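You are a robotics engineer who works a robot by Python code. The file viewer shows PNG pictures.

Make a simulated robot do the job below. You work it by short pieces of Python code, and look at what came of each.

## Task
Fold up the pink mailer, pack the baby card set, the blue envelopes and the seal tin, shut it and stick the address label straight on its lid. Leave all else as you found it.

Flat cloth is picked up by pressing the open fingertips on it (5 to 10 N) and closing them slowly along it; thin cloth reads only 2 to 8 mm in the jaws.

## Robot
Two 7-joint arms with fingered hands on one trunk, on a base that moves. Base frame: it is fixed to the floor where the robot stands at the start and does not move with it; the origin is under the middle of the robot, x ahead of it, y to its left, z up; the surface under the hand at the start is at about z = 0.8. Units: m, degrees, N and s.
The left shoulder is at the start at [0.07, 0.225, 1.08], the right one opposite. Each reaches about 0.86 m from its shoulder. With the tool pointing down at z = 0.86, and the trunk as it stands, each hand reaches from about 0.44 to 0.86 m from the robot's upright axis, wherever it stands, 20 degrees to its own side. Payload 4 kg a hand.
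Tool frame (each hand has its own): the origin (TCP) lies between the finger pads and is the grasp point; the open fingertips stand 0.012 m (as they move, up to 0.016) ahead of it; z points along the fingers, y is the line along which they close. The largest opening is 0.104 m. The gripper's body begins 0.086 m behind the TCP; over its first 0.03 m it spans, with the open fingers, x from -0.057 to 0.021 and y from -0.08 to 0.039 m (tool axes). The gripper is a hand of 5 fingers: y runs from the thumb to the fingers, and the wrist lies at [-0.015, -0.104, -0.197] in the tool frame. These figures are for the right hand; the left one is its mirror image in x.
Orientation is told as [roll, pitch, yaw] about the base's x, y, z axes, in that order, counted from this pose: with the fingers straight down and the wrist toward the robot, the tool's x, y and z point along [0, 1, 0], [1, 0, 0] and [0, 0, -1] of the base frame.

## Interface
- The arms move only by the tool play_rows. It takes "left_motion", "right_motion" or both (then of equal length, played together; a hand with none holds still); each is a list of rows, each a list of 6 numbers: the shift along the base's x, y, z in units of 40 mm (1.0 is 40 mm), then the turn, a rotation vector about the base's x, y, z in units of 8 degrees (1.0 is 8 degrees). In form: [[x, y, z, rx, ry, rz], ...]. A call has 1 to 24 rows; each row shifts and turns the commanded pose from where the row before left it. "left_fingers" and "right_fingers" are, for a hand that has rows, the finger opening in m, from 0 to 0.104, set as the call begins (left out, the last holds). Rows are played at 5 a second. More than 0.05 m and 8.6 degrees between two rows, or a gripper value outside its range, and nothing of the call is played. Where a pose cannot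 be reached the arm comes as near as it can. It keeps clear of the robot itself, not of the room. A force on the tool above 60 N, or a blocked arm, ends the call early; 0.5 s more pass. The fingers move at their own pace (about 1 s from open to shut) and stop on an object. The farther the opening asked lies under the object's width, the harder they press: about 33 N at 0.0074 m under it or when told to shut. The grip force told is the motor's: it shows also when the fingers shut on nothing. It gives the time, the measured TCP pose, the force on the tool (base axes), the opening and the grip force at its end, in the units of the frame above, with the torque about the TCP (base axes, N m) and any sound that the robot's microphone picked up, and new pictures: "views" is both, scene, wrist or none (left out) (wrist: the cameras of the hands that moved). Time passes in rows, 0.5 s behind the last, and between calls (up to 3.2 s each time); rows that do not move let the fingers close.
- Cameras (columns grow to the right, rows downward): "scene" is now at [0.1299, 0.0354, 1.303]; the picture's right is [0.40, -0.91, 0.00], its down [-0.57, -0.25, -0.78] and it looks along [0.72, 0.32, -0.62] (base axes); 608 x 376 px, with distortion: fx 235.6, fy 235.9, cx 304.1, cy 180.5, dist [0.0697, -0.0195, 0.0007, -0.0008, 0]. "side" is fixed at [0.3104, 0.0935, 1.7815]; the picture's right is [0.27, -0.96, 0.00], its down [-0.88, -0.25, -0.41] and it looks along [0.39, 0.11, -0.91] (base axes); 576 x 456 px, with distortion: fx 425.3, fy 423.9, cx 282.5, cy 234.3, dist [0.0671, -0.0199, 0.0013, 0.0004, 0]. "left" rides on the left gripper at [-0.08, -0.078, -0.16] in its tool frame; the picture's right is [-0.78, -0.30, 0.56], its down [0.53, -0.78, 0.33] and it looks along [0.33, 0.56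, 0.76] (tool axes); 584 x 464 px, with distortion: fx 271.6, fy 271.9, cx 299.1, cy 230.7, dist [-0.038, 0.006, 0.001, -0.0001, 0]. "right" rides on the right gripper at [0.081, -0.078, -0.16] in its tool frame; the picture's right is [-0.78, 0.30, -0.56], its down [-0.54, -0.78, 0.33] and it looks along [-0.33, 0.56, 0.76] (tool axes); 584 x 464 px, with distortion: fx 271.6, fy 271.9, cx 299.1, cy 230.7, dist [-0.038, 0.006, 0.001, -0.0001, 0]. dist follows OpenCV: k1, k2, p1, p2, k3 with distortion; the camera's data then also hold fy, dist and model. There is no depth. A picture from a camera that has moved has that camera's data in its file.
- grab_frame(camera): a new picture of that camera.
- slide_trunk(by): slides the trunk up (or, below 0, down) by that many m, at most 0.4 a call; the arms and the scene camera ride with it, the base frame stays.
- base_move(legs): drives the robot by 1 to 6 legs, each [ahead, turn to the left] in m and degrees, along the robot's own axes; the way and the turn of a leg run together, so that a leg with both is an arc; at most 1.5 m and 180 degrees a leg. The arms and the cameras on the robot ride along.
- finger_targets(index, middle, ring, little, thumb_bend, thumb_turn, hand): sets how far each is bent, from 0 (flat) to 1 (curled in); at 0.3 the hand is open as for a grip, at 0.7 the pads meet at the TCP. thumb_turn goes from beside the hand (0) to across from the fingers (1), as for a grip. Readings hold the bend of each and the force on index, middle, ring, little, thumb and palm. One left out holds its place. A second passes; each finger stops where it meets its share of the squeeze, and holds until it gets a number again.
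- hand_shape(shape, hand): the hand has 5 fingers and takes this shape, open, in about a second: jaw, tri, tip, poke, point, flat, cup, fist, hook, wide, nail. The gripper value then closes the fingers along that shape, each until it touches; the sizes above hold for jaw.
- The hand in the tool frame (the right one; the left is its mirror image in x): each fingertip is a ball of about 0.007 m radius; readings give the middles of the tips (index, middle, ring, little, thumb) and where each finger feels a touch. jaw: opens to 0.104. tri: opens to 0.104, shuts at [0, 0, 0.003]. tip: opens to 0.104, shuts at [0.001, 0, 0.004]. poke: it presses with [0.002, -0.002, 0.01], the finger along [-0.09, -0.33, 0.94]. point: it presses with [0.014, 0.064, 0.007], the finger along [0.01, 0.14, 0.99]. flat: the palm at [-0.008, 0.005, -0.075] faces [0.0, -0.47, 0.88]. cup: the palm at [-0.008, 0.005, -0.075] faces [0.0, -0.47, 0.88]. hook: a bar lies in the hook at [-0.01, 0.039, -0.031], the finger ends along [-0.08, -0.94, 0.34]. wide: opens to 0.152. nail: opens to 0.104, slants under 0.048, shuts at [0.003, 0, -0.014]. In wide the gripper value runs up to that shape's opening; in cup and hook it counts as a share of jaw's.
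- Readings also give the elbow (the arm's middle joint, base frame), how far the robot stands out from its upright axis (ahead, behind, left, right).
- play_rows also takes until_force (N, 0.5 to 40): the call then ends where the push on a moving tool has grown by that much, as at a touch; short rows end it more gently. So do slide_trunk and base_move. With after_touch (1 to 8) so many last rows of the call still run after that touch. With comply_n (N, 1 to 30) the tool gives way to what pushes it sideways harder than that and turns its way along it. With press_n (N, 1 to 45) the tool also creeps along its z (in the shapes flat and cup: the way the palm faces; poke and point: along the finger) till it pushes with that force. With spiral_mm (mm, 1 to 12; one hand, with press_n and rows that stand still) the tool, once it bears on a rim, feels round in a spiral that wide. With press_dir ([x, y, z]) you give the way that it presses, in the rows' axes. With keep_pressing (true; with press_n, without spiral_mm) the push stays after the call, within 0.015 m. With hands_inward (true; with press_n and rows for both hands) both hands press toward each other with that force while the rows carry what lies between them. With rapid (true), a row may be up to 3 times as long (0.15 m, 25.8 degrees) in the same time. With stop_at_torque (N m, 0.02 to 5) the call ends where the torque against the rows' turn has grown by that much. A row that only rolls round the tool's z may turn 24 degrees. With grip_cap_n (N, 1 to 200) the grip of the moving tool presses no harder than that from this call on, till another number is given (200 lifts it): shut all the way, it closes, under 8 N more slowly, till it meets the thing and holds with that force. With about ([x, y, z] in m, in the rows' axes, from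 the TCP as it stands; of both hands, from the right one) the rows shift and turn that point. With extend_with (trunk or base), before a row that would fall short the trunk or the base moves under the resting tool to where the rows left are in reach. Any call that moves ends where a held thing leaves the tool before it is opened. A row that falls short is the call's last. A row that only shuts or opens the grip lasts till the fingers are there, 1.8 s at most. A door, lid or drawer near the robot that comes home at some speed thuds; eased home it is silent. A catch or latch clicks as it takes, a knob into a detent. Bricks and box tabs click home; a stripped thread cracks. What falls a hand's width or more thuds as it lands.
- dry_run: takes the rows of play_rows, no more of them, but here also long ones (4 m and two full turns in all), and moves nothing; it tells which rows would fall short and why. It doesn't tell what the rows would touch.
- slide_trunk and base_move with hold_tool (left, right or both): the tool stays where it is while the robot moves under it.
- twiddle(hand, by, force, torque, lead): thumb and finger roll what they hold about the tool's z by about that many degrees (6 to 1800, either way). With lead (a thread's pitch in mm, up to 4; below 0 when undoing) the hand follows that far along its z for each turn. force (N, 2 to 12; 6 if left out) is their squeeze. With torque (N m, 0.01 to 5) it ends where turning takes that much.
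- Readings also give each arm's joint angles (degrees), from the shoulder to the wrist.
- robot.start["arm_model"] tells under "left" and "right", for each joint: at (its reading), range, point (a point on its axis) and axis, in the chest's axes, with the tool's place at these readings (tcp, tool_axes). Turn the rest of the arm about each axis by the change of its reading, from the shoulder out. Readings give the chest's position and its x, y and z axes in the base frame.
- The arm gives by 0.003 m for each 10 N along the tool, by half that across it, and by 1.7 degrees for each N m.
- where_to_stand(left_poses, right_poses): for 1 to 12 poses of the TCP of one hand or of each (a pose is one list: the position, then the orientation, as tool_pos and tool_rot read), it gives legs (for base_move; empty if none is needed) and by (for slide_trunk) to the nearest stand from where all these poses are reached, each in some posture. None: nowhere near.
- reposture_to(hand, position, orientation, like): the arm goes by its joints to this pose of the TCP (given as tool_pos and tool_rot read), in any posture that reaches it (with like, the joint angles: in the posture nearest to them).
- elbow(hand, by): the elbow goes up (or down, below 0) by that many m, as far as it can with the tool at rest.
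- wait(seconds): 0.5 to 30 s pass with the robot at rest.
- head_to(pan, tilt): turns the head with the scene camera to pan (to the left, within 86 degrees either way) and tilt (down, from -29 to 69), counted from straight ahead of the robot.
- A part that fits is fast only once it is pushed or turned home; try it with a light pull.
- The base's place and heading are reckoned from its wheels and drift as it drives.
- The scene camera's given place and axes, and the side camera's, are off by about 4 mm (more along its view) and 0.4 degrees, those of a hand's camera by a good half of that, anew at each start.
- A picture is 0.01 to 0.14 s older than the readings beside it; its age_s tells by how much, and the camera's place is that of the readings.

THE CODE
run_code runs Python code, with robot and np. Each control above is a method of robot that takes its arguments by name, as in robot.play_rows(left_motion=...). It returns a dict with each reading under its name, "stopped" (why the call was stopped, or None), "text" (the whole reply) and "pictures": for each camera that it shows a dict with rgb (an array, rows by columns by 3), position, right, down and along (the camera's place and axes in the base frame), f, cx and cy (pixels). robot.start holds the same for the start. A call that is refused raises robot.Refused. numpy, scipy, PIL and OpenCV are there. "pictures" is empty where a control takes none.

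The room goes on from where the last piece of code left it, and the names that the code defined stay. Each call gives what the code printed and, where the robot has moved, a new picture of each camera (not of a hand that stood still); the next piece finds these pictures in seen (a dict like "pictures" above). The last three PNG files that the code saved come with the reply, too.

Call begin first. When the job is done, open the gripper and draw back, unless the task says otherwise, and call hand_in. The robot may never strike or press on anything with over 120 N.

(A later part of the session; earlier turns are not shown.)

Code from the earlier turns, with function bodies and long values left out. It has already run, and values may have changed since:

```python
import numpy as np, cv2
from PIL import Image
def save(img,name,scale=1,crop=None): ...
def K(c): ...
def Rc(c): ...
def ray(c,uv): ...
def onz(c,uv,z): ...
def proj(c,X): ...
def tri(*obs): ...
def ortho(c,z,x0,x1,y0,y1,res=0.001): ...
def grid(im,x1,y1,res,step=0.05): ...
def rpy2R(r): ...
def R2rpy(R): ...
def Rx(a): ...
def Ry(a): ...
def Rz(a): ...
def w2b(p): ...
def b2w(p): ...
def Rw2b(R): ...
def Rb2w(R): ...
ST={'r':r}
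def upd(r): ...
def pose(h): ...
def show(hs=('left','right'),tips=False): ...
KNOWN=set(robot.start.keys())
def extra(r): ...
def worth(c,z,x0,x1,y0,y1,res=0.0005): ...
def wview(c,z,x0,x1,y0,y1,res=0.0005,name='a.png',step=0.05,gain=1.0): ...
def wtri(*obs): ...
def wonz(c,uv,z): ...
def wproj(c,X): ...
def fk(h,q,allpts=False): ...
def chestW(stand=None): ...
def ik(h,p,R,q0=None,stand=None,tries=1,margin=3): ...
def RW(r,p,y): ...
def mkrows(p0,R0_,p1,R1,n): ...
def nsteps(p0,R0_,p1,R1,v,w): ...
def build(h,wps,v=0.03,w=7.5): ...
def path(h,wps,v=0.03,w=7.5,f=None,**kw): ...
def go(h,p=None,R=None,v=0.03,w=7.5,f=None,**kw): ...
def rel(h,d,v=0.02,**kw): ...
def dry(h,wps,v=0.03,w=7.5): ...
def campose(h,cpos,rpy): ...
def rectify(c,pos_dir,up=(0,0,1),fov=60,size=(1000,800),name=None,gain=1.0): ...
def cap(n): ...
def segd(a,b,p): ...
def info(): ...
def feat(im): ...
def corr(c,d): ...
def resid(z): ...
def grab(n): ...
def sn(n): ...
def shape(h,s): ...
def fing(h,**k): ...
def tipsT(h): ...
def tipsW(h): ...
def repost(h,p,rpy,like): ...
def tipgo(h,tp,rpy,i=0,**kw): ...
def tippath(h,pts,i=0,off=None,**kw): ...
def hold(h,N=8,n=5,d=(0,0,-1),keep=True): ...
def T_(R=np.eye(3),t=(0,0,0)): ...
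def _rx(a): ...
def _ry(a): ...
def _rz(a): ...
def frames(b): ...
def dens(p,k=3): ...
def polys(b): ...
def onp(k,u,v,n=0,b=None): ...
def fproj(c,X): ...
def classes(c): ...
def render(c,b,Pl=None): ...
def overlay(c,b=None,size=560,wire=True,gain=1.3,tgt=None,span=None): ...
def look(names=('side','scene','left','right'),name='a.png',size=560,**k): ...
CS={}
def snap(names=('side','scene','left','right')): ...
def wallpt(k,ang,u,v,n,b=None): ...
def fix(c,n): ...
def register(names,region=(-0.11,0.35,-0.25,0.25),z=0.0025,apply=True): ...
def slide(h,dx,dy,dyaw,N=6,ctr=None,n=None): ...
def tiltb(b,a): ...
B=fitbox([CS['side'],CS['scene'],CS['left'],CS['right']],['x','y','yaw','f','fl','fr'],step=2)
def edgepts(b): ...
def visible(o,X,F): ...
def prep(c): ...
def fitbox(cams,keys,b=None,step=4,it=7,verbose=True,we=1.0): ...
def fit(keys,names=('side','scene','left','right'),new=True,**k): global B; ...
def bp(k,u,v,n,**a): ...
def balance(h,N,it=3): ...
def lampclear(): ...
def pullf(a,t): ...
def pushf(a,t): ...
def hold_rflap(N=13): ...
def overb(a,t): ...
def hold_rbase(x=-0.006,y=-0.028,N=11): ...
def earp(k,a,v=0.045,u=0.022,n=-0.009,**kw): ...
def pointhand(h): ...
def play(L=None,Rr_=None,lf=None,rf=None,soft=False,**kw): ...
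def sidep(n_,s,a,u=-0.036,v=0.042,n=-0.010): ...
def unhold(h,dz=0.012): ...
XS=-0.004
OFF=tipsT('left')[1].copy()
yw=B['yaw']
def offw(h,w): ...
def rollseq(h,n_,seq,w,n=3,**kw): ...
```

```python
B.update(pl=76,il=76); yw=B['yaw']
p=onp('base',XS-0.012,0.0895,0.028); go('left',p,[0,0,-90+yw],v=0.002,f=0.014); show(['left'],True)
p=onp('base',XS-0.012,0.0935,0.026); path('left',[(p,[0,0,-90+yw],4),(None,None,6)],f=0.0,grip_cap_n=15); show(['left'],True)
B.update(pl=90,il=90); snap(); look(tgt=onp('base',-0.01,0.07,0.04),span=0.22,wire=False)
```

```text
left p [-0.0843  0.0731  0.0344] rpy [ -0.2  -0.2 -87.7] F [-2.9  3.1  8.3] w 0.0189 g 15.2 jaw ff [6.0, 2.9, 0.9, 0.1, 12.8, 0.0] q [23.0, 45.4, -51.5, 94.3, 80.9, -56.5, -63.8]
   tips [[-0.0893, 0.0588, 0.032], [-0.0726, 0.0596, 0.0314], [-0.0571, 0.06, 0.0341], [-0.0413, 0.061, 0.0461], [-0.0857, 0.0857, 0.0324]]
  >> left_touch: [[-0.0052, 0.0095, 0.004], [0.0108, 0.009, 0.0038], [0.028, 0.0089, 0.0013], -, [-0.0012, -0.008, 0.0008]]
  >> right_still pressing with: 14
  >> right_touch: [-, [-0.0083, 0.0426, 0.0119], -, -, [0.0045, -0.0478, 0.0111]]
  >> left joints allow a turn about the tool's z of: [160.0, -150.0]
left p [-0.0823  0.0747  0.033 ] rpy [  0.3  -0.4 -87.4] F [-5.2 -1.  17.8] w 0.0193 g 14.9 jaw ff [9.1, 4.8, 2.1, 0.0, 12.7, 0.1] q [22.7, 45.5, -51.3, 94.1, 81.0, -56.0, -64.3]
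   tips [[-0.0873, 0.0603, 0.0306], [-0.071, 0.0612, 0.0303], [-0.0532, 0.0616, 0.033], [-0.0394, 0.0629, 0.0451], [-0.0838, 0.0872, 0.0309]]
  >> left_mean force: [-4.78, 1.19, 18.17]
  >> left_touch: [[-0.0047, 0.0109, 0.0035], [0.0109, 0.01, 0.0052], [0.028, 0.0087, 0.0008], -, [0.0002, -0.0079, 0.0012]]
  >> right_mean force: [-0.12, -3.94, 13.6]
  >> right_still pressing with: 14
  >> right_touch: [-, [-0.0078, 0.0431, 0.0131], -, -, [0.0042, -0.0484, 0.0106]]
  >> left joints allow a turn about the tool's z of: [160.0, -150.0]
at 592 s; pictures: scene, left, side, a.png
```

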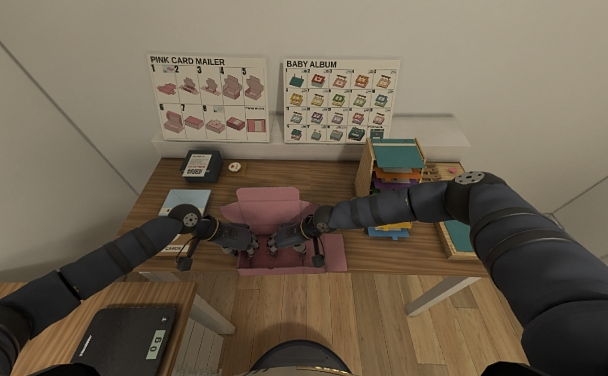

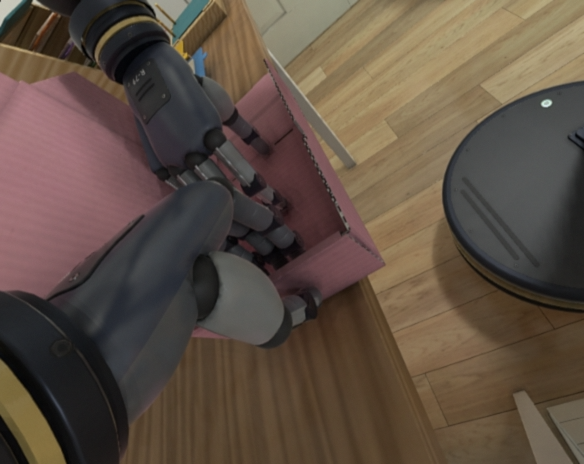

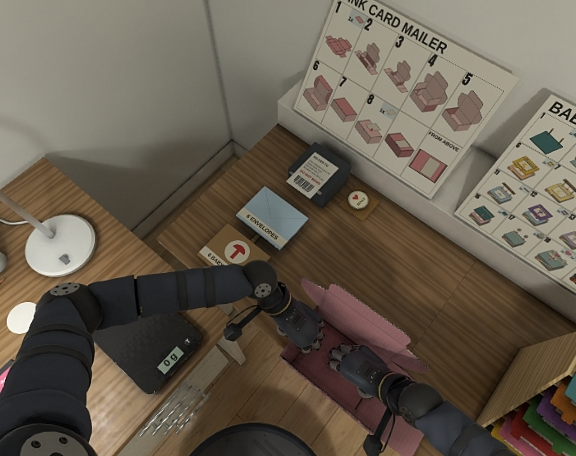

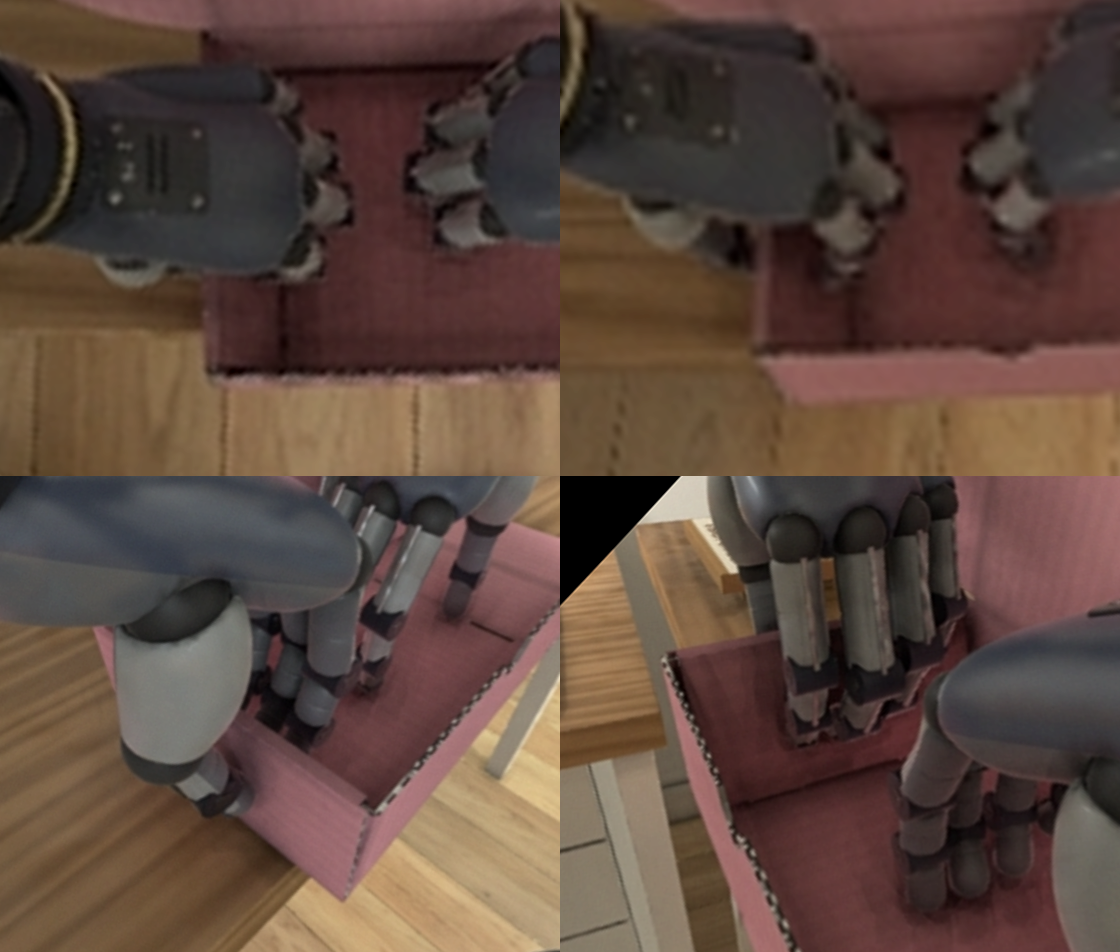

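```python
for i in range(3):
    fz=ST['r']['left_wrist_force'][2]
    if fz<1.0: break
    d=min(0.005,fz*0.0003+0.0005)
    play(L=[[0,0,d/0.04/3,0,0,0]]*3+[[0.]*6]*3,soft=True); show(['left'],True)
```

```text
left p [-0.0852  0.0751  0.0337] rpy [  0.2  -0.3 -87.4] F [-2.6 -3.5  9.1] w 0.0193 g 15.0 jaw ff [8.2, 4.4, 1.9, 0.0, 10.2, 0.0] q [22.7, 45.7, -51.3, 94.4, 81.0, -56.1, -64.1]
   tips [[-0.0901, 0.0608, 0.0313], [-0.0738, 0.0616, 0.0309], [-0.0561, 0.0615, 0.034], [-0.0422, 0.0633, 0.0457], [-0.0875, 0.0869, 0.0328]]
  >> left_mean force: [-4.1, -1.02, 9.66]
  >> left_touch: [[-0.0053, 0.0089, 0.0056], [0.0111, 0.0104, 0.0048], [0.0277, 0.0088, 0.0013], -, [-0.0012, -0.0067, 0.001]]
  >> right_mean force: [-0.68, -2.92, 13.64]
  >> right_still pressing with: 14
  >> right_touch: [-, [-0.0077, 0.0413, 0.0122], -, -, [0.0039, -0.0478, 0.011]]
  >> left joints allow a turn about the tool's z of: [160.0, -150.0]
left p [-0.0861  0.0761  0.0342] rpy [  0.3   0.  -87.4] F [ 0.1 -2.1  1.8] w 0.0178 g 15.0 jaw ff [7.0, 4.2, 1.3, 0.0, 10.1, 0.0] q [22.6, 45.9, -51.3, 94.8, 80.8, -56.1, -63.7]
   tips [[-0.0912, 0.0626, 0.0314], [-0.0747, 0.0626, 0.0314], [-0.057, 0.0624, 0.0344], [-0.0434, 0.0652, 0.0471], [-0.0884, 0.0879, 0.0334]]
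  >> left_mean force: [-1.64, -1.54, 3.52]
  >> left_touch: [[-0.0062, 0.0101, 0.0042], [0.0113, 0.0103, 0.0044], [0.0276, 0.0092, 0.0017], -, [-0.0006, -0.0066, 0.0009]]
  >> right_mean force: [-1.14, -2.97, 14.7]
  >> right_still pressing with: 14
  >> right_touch: [-, [-0.0083, 0.0427, 0.0123], -, -, [0.0036, -0.0495, 0.0108]]
  >> left joints allow a turn about the tool's z of: [160.0, -150.0]
left p [-0.0858  0.0763  0.0343] rpy [  0.2   0.  -87.4] F [-1.8 -2.3  0.8] w 0.0177 g 14.6 jaw ff [7.0, 4.1, 1.4, 0.0, 9.9, 0.0] q [22.7, 45.9, -51.3, 94.7, 80.8, -56.3, -63.7]
   tips [[-0.091, 0.0628, 0.0315], [-0.0745, 0.0628, 0.0314], [-0.0568, 0.0626, 0.0345], [-0.0431, 0.0654, 0.0471], [-0.0882, 0.0881, 0.0335]]
  >> left_mean force: [-1.77, -2.01, 1.1]
  >> left_touch: [[-0.006, 0.0101, 0.0037], [0.0109, 0.0108, 0.0038], [0.0279, 0.0092, 0.0014], -, [-0.0005, -0.006, 0.0002]]
  >> right_mean force: [-0.86, -2.59, 14.52]
  >> right_still pressing with: 14
  >> right_touch: [-, [-0.0084, 0.0425, 0.012], -, -, [0.0037, -0.0487, 0.0108]]
  >> left joints allow a turn about the tool's z of: [160.0, -150.0]
at 596 s; pictures: scene, side
```

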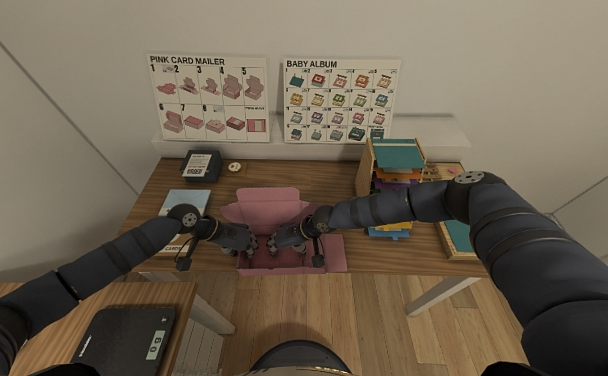

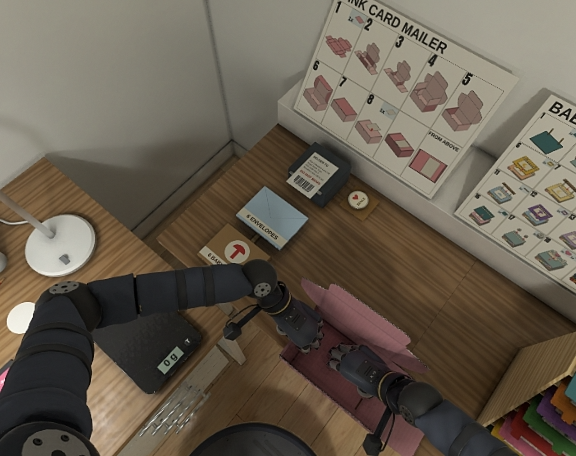

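```python
B.update(pl=82,il=81); fit('x y yaw',step=1); 
a=overlay(CS['right'],size=700,tgt=onp('base',-0.035,0.08,0.03),span=0.12,gain=1.7,wire=False); b=overlay(CS['right'],size=700,tgt=onp('base',-0.035,0.08,0.03),span=0.12,gain=1.7)
c=overlay(CS['left'],size=700,tgt=onp('base',-0.045,0.09,0.04),span=0.11,gain=1.5,wire=False); d=overlay(CS['left'],size=700,tgt=onp('base',-0.045,0.09,0.04),span=0.11,gain=1.5)
Image.fromarray(np.vstack([np.hstack([a,b]),np.hstack([c,d])])).save('a.png')
```

```text
{'x': -0.0639, 'y': -0.0148, 'yaw': 2.3}
at 596 s; pictures: a.png
```

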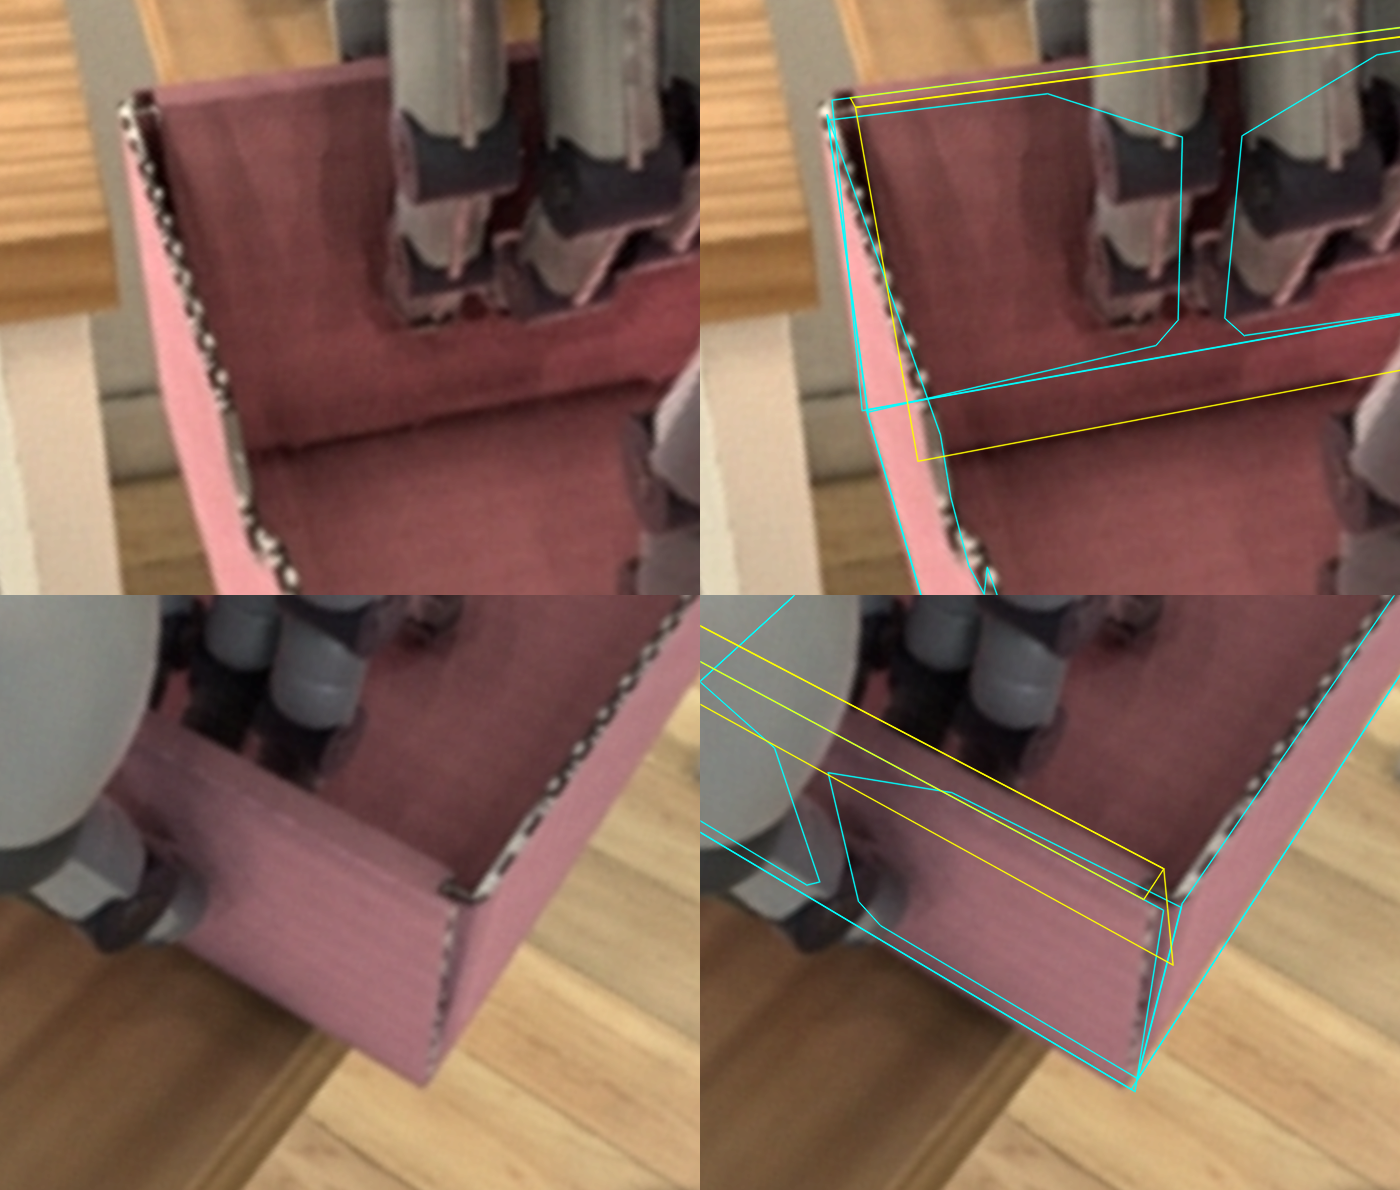

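```python
yw=B['yaw']
def at(h,x,y,z): 
    p=onp('base',x,y,0); p[2]=z; return p
path('left',[(at('left',XS-0.008,0.086,0.033),[0,0,-90+yw],3),(None,None,3)],f=0.03,soft=True); show(['left'])
go('left',at('left',XS-0.008,0.085,0.0175),[0,0,-90+yw],v=0.003); show(['left'],True)
for cap in (12,18):
    play(L=[[0.]*6]*8,lf=0.0,grip_cap_n=cap,comply_n=2,soft=True); show(['left'],True)
```

```text
left p [-0.076   0.0712  0.033 ] rpy [ -0.1   0.2 -87.6] F [0.8 0.4 0.5] w 0.0288 g 0.1 jaw ff [0.1, 0.4, 0.0, 0.1, 0.0, 0.0] q [24.0, 44.2, -51.6, 92.9, 80.5, -57.1, -63.8]
  >> left_mean force: [-0.15, 0.17, 0.54]
  >> left_touch: [-, [0.0106, 0.0159, 0.0071], -, -, -]
  >> right_mean force: [-1.58, -3.21, 14.42]
  >> right_still pressing with: 14
  >> right_touch: [-, [-0.0088, 0.0423, 0.0111], -, -, [0.0033, -0.0483, 0.0106]]
  >> left joints allow a turn about the tool's z of: [150.0, -150.0]
left p [-0.0786  0.0696  0.0162] rpy [ -0.2   0.2 -87.6] F [-0.2 -0.8 -0.6] w 0.0304 g 0.1 jaw ff [0.2, 0.2, 0.1, 0.0, 0.0, 0.1] q [23.0, 43.1, -52.1, 90.8, 80.2, -55.8, -65.5]
   tips [[-0.084, 0.0471, 0.0123], [-0.0668, 0.0479, 0.0133], [-0.0492, 0.047, 0.0167], [-0.0357, 0.0465, 0.0279], [-0.0804, 0.0928, 0.0123]]
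  >> right_still pressing with: 14
  >> right_touch: [-, [-0.0099, 0.0423, 0.0126], -, -, [0.0045, -0.0481, 0.011]]
  >> left joints allow a turn about the tool's z of: [150.0, -140.0]
left p [-0.0788  0.0716  0.0165] rpy [ -0.1   0.2 -87.7] F [-0.1  2.2  0. ] w 0.0135 g 11.9 jaw ff [4.6, 1.4, 2.2, 0.1, 10.3, 0.0] q [22.9, 43.3, -52.0, 90.7, 80.4, -55.8, -65.8]
   tips [[-0.0842, 0.0603, 0.013], [-0.0683, 0.06, 0.0131], [-0.0518, 0.0615, 0.0169], [-0.0351, 0.0637, 0.0283], [-0.0788, 0.0871, 0.0135]]
  >> left_mean force: [0.67, 1.14, 0.03]
  >> left_touch: [[-0.006, 0.0066, 0.0054], [0.0113, 0.0062, 0.0052], [0.0271, 0.0059, 0.0015], -, [0.0003, -0.0117, 0.0018]]
  >> right_mean force: [-1.52, -3.3, 13.06]
  >> right_still pressing with: 14
  >> right_touch: [-, [-0.0091, 0.0424, 0.0117], -, -, [0.0044, -0.0475, 0.011]]
  >> left joints allow a turn about the tool's z of: [150.0, -140.0]
left p [-0.0812  0.0779  0.0149] rpy [ -0.1   0.  -87.7] F [0.1 2.8 0.3] w 0.0065 g 18.2 jaw ff [6.8, 2.7, 0.6, 0.9, 13.8, 0.0] q [22.5, 43.8, -51.6, 90.5, 81.3, -55.7, -67.1]
   tips [[-0.0869, 0.0724, 0.012], [-0.07, 0.0709, 0.0131], [-0.0529, 0.0715, 0.016], [-0.0386, 0.0725, 0.0274], [-0.0814, 0.0884, 0.0127]]
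  >> left_mean force: [2.21, 4.84, 0.02]
  >> left_touch: [[-0.0062, 0.0018, 0.003], [0.0105, 0.0009, 0.0018], [0.0284, 0.0008, -0.0011], [0.0431, 0.0026, -0.0122], [-0.0001, -0.0045, 0.0019]]
  >> right_mean force: [-1.88, -3.6, 13.29]
  >> right_still pressing with: 14
  >> right_touch: [-, [-0.0089, 0.0418, 0.0126], -, -, [0.004, -0.0482, 0.0108]]
  >> left joints allow a turn about the tool's z of: [150.0, -140.0]
at 603 s; pictures: scene, left, side
```

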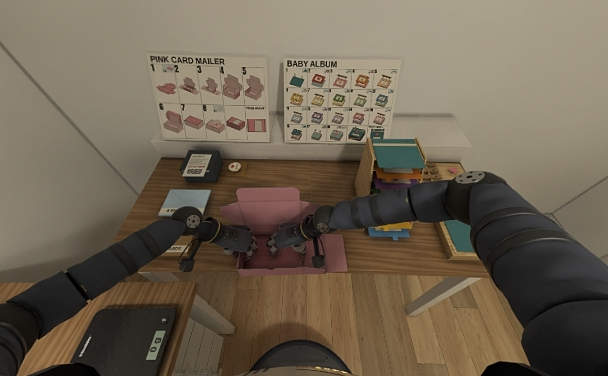

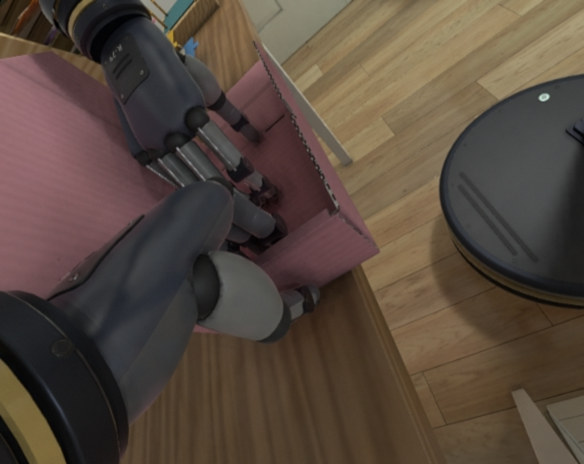

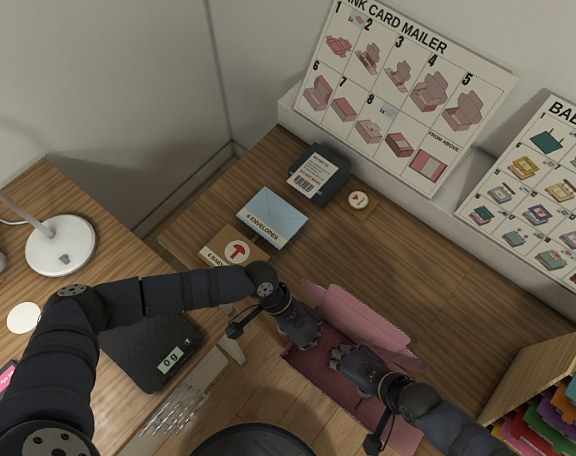

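```python
print([l for l in ST['r']['text'].split('\n') if 'sound' in l or 'click' in l or 'heard' in l], [k for k in ST['r'] if k not in KNOWN])
play(L=[[0.]*6]*5,lf=0.0,grip_cap_n=26,soft=True); show(['left'])
play(L=[[0.]*6]*6,lf=0.04,soft=True); show(['left'],True)
B.update(pl=90,il=90); fit('x y yaw sl',step=1); look(tgt=onp('base',-0.01,0.07,0.04),span=0.2)
```

```text
[] ['left_mean force', 'left_touch', 'right_mean force', 'right_still pressing with', 'right_touch', "left joints allow a turn about the tool's z of"]
left p [-0.0809  0.0777  0.0151] rpy [ -0.1  -0.1 -87.7] F [0.9 3.2 0.3] w 0.004 g 26.1 jaw ff [13.0, 4.4, 1.9, 1.2, 23.2, 0.0] q [22.6, 43.8, -51.6, 90.5, 81.4, -55.7, -67.2]
  >> left_mean force: [1.56, 2.12, -0.19]
  >> left_touch: [[-0.0086, 0.0012, 0.0037], [0.0101, 0.001, 0.0025], [0.0275, 0.0009, 0.0], [0.0417, 0.0006, -0.0116], [-0.0008, -0.0045, 0.0018]]
  >> right_mean force: [-1.97, -3.34, 13.85]
  >> right_still pressing with: 14
  >> right_touch: [-, [-0.0089, 0.0419, 0.0124], -, -, [0.0042, -0.0482, 0.011]]
  >> left joints allow a turn about the tool's z of: [150.0, -140.0]
left p [-0.0797  0.0759  0.0161] rpy [  0.   -0.2 -87.7] F [1.  1.  0.6] w 0.0412 g 0.0 jaw ff [0.1, 0.0, 0.1, 0.1, 0.1, 0.1] q [22.6, 43.8, -51.5, 90.5, 81.4, -55.7, -67.0]
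   tips [[-0.0842, 0.048, 0.0119], [-0.0665, 0.0502, 0.0125], [-0.0503, 0.0488, 0.0159], [-0.0353, 0.0488, 0.029], [-0.0816, 0.1051, 0.0132]]
  >> left_mean force: [0.19, 0.35, -0.4]
  >> right_mean force: [-1.81, -2.67, 13.66]
  >> right_still pressing with: 14
  >> right_touch: [-, [-0.0089, 0.0416, 0.012], -, -, [0.0045, -0.0479, 0.0108]]
  >> left joints allow a turn about the tool's z of: [150.0, -140.0]
  >> heard: click, click
{'x': -0.065, 'y': -0.0146, 'yaw': 2.7, 'sl': 90.0}
at 607 s; pictures: scene, left, side, a.png
```

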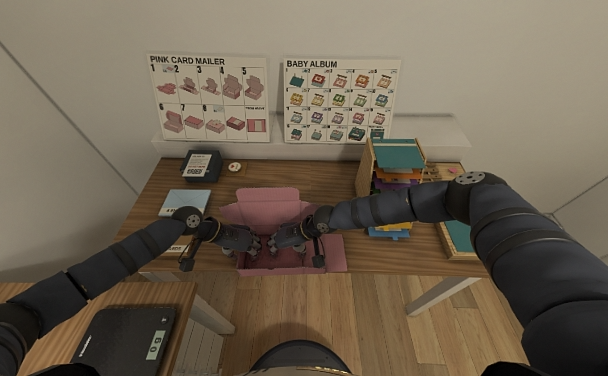

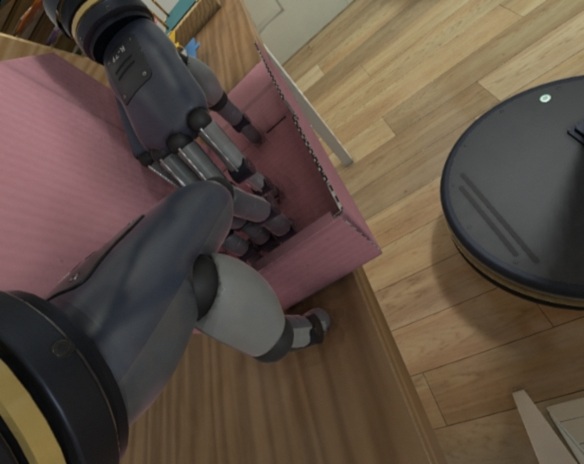

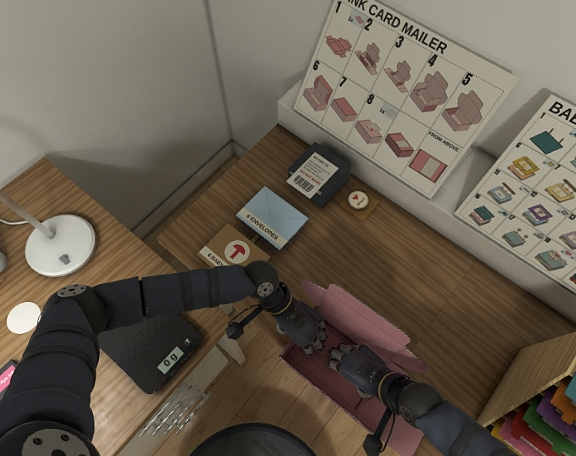

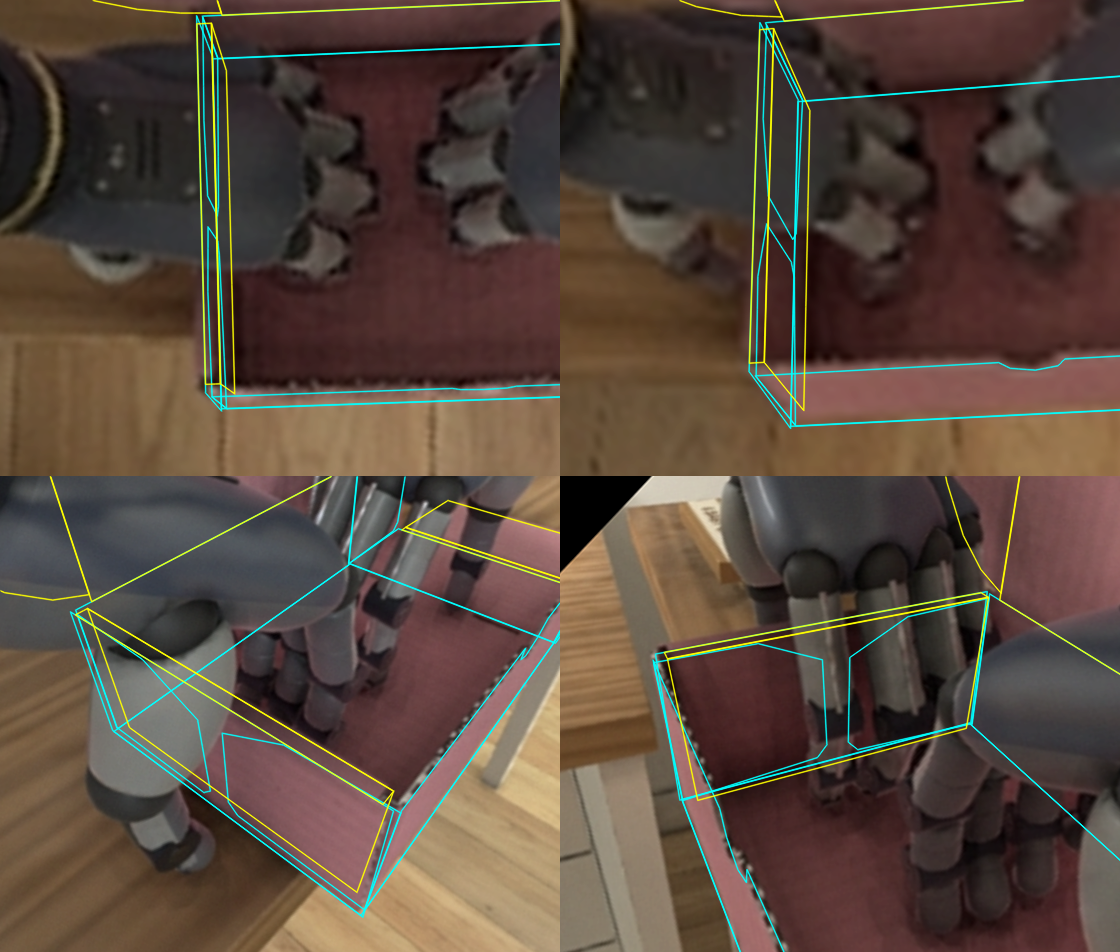

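```python
B.update(fl=90,bl=90,sl=90)
unhold('right'); rel('right',[-0.005,-0.01,0.075]); rel('right',[-0.01,-0.14,0.02]); show(['right'])
yw=B['yaw']
go('left',at('left',-0.012,0.0945,0.03),[0,0,-90+yw],v=0.005); play(L=[[0.]*6]*7,lf=0.0,grip_cap_n=14); show(['left'])
def carry(h,x,y,yaw,dz=0.001,v=0.008):
    p,R=pose(h); c=np.array([B['x'],B['y'],0]); d=yaw-B['yaw']
    p1=np.array([x,y,0])+Rz(d)@(p-c)+[0,0,dz]
    go(h,p1,Rz(d)@R,v=v,w=2); B.update(x=x,y=y,yaw=yaw)
carry('left',-0.062,0.045,-2.5); show(['left'])
play(L=[[0.]*6]*5,lf=0.035,soft=True); rel('left',[0,0,0.06],v=0.015)
fit('x y yaw',step=3); fit('x y yaw f b l fr br dr dl',step=1,new=False); look()
```

```text
right p [-0.089  -0.2079  0.123 ] rpy [ 0.2 -0.5 87.3] F [0.4 1.1 0.4] w 0.072 g 0.1 wide ff [0.1, 0.0, 0.0, 0.0, 0.0, 0.1] q [81.9, 47.8, -120.1, 110.1, 96.5, -24.8, -38.1]
  >> right joints allow a turn about the tool's z of: [0.0, -180.0]
left p [-0.0846  0.0774  0.0305] rpy [ -0.1   0.2 -87.6] F [ 0.1 -0.5  0.3] w 0.0019 g 14.4 jaw ff [7.3, 3.7, 0.8, 0.1, 11.9, 0.0] q [22.5, 46.0, -51.2, 94.8, 80.6, -56.5, -63.8]
  >> left_mean force: [-0.04, -0.14, 0.03]
  >> left_touch: [[-0.0069, 0.0009, 0.0038], [0.0101, -0.0017, 0.0043], [0.026, -0.0049, -0.0002], -, [-0.0003, -0.0061, 0.0018]]
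  >> right_mean force: [0.12, -0.12, -0.19]
  >> left joints allow a turn about the tool's z of: [160.0, -150.0]
left p [-0.0719  0.1412  0.0317] rpy [  0.2   0.  -92.5] F [-0.3  0.3 -0.3] w 0.0019 g 14.6 jaw ff [6.7, 4.1, 1.5, 0.0, 12.2, 0.1] q [23.5, 49.4, -48.1, 87.9, 90.2, -62.0, -79.4]
  >> left_touch: [[-0.0061, 0.0011, 0.0038], [0.01, -0.0008, 0.0039], [0.0274, -0.0042, 0.0005], -, [-0.0006, -0.0059, 0.002]]
  >> left joints allow a turn about the tool's z of: [140.0, -190.0]
{'x': -0.0453, 'y': 0.0512, 'yaw': 7.4}
{'x': -0.0439, 'y': 0.0516, 'yaw': 7.4, 'f': 85.5, 'b': 90.0, 'l': -0.7, 'fr': 1.9, 'br': 0.1, 'dr': 1.4, 'dl': 4.4}
at 623 s; pictures: scene, right, left, side, a.png
```

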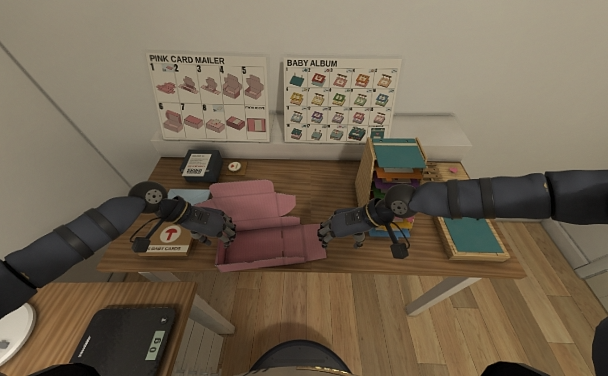

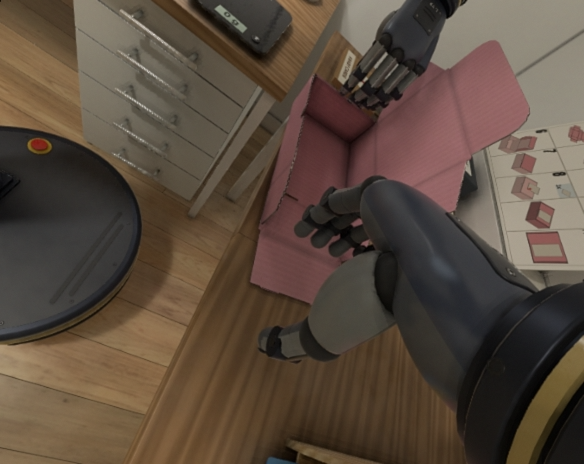

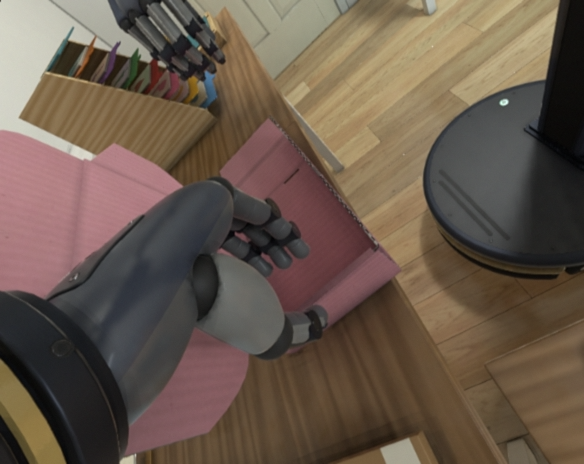

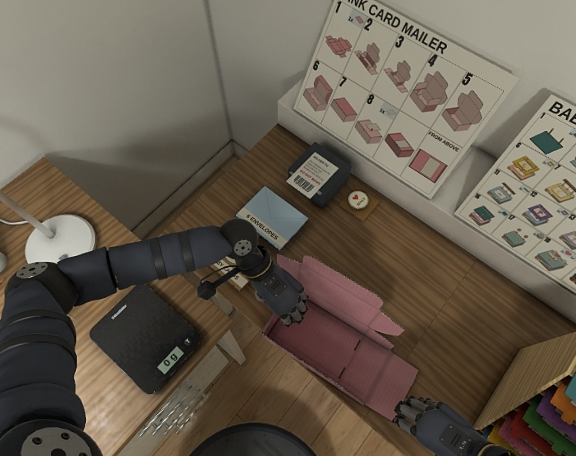

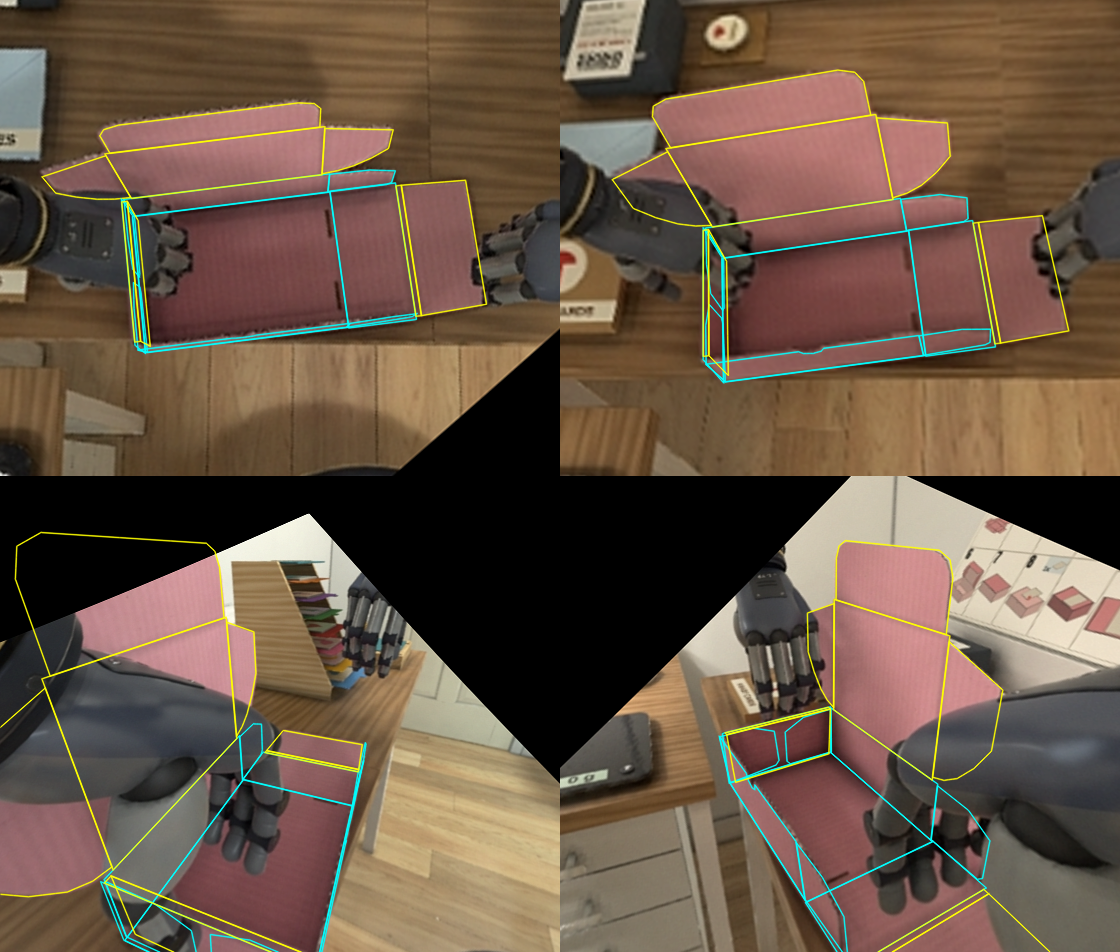

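```python
rel('right',[0,-0.02,0.03]); upd(robot.slide_trunk(by=-0.06,hold_tool='both'))
shape('left','wide'); yw=B['yaw']
go('left',at('left',-0.015,0.01,0.09),[0,-1,-90+yw],f=0.095); go('left',at('left',-0.015,0.01,0.024),[0,-1,-90+yw],v=0.012); show(['left'],True)
go('left',[-0.085,0.055,0.024],[0,-1,-91],v=0.005); go('left',[-0.113,0.052,0.024],[0,-1,-92],v=0.004); show(['left'],True)
rel('left',[0.03,0,0],v=0.008)
B.update(x=-0.06,y=0.045,yaw=-2); fit('x y yaw',step=5); fit('x y yaw f b l',step=1,new=False); look(['side','right']); print(onp('ir',-0.061,-0.04),onp('sr',-0.067,-0.054))
```

```text
left p [-0.0614  0.0594  0.0239] rpy [ -0.   -1.  -82.4] F [-0.6  1.  -0.5] w 0.0957 g 0.2 wide ff [0.0, 0.1, 0.0, 0.0, 0.1, 0.0] q [26.6, 46.5, -50.0, 100.4, 78.8, -57.9, -51.9]
   tips [[-0.0601, 0.0042, 0.0207], [-0.0431, 0.0066, 0.0206], [-0.0267, 0.0087, 0.0248], [-0.0134, 0.0151, 0.0413], [-0.0691, 0.1137, 0.0199]]
  >> left joints allow a turn about the tool's z of: [160.0, -170.0]
left p [-0.1133  0.0526  0.0253] rpy [ -0.1  -1.  -91.9] F [ 0.4 -0.1  0.4] w 0.0957 g 0.0 wide ff [0.2, 0.1, 0.0, 0.1, 0.0, 0.0] q [23.9, 49.3, -51.8, 106.9, 80.2, -59.8, -57.0]
   tips [[-0.1212, -0.002, 0.0221], [-0.104, -0.0025, 0.0219], [-0.0875, -0.0031, 0.0261], [-0.0733, 0.001, 0.0426], [-0.112, 0.1075, 0.0213]]
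  >> left joints allow a turn about the tool's z of: [190.0, -170.0]
{'x': -0.0643, 'y': 0.048, 'yaw': 3.7}
{'x': -0.0646, 'y': 0.048, 'yaw': 3.8, 'f': 86.4, 'b': 90.7, 'l': -1.9}
[-0.112  -0.1607  0.0027] [-0.1216 -0.106   0.0027]
at 634 s; pictures: scene, right, left, side, a.png
```

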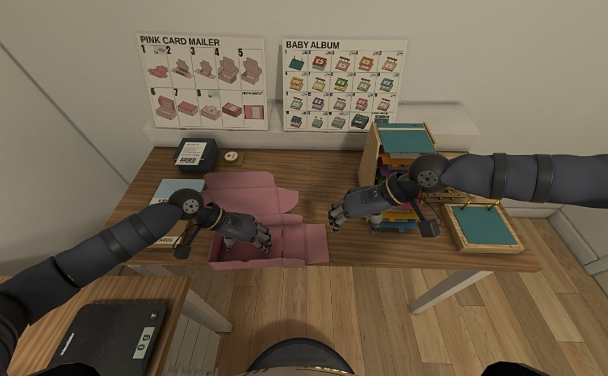

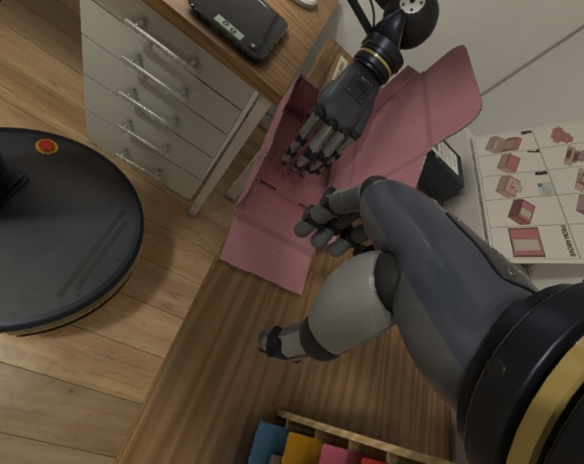

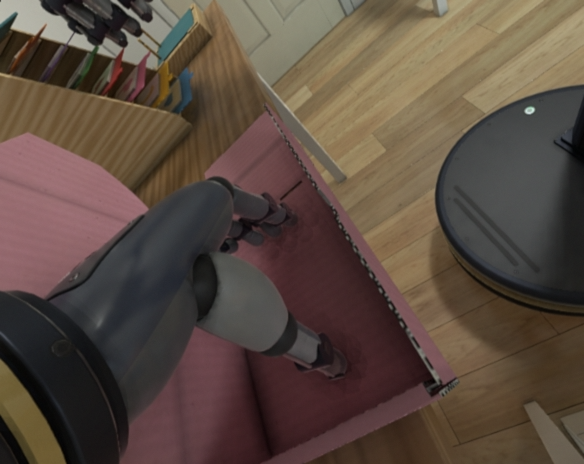

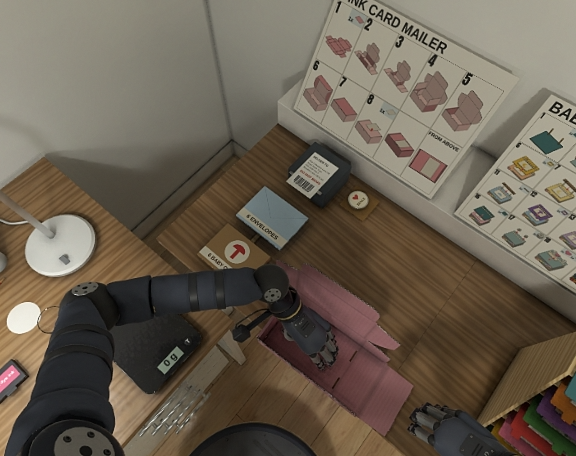

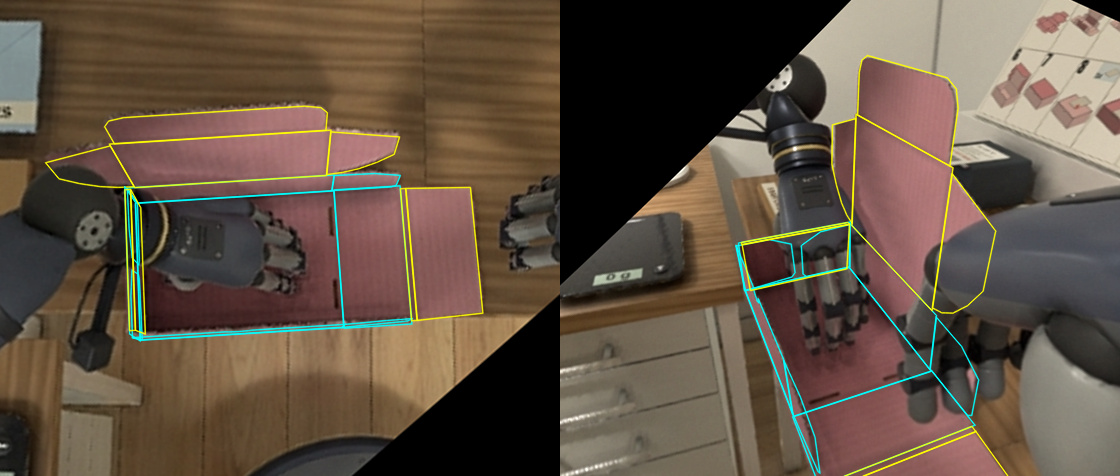

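```python
go('left',[-0.095,0.016,0.024],[0,-1,-96],v=0.008); go('left',[-0.119,0.015,0.024],[0,-1,-96],v=0.003); show(['left'],True)
rel('left',[0.03,0,0],v=0.008)
B.update(x=-0.068,yaw=-1); fit('x y yaw',step=4); print(onp('ir',-0.061,-0.04),onp('sr',-0.067,-0.054))
yw=B['yaw']
go('left',at('left',-0.006,0.016,0.021),[0,-1.5,-86+yw],v=0.008); rel('left',[0,0,-0.015],v=0.002,until_force=3); hold('left',14); balance('left',14); show(['left'],True)
shape('right','tip'); play(Rr_=[[0.]*6]*6,rf=0.004); print(tipsT('right'))
fit('x y yaw f b l',step=1); look(['side','right'])
```

```text
left p [-0.1159  0.0142  0.0239] rpy [  0.1  -1.  -96. ] F [0.7 0.2 0.1] w 0.0957 g 0.0 wide ff [0.1, 0.0, 0.1, 0.1, 0.1, 0.0] q [26.1, 44.0, -54.5, 106.6, 76.6, -62.2, -55.4]
   tips [[-0.1277, -0.0398, 0.0206], [-0.1105, -0.0414, 0.0206], [-0.0942, -0.0433, 0.0248], [-0.0798, -0.0402, 0.0414], [-0.1106, 0.0688, 0.0199]]
  >> left joints allow a turn about the tool's z of: [190.0, -160.0]
{'x': -0.0705, 'y': 0.0471, 'yaw': 1.4}
[-0.1263 -0.1596  0.0027] [-0.1337 -0.1045  0.0027]
bal [0.0, 8.2, 0.0, 0.1, 7.2, 0.1] [  0.2  -1.7 -84.9]
left p [-0.0761  0.061   0.0122] rpy [  0.2  -1.7 -84.9] F [-2.5  0.3 14.7] w 0.0956 g 0.1 wide ff [0.0, 8.2, 0.0, 0.1, 7.2, 0.1] q [24.1, 47.0, -49.7, 100.1, 80.2, -57.1, -56.6]
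   tips [[-0.0773, 0.0058, 0.0096], [-0.0611, 0.0079, 0.0097], [-0.0437, 0.0089, 0.0138], [-0.0303, 0.0149, 0.0303], [-0.0813, 0.1169, 0.0084]]
  >> left_mean force: [-1.47, 0.78, 11.99]
  >> left_still pressing with: 14
  >> left_touch: [-, [0.009, 0.0555, 0.0115], -, -, [-0.0004, -0.0573, 0.0081]]
  >> right_mean force: [0.11, -0.07, -0.17]
  >> left joints allow a turn about the tool's z of: [160.0, -160.0]
[[ 0.0019  0.0063  0.0036]
 [-0.0093 -0.0039 -0.0485]
 [-0.0254 -0.0069 -0.0561]
 [-0.0361 -0.0088 -0.0634]
 [ 0.     -0.0052  0.0002]]
{'x': -0.0707, 'y': 0.0461, 'yaw': 1.4, 'f': 86.6, 'b': 90.8, 'l': -2.6}
at 652 s; pictures: scene, right, left, side, a.png
```

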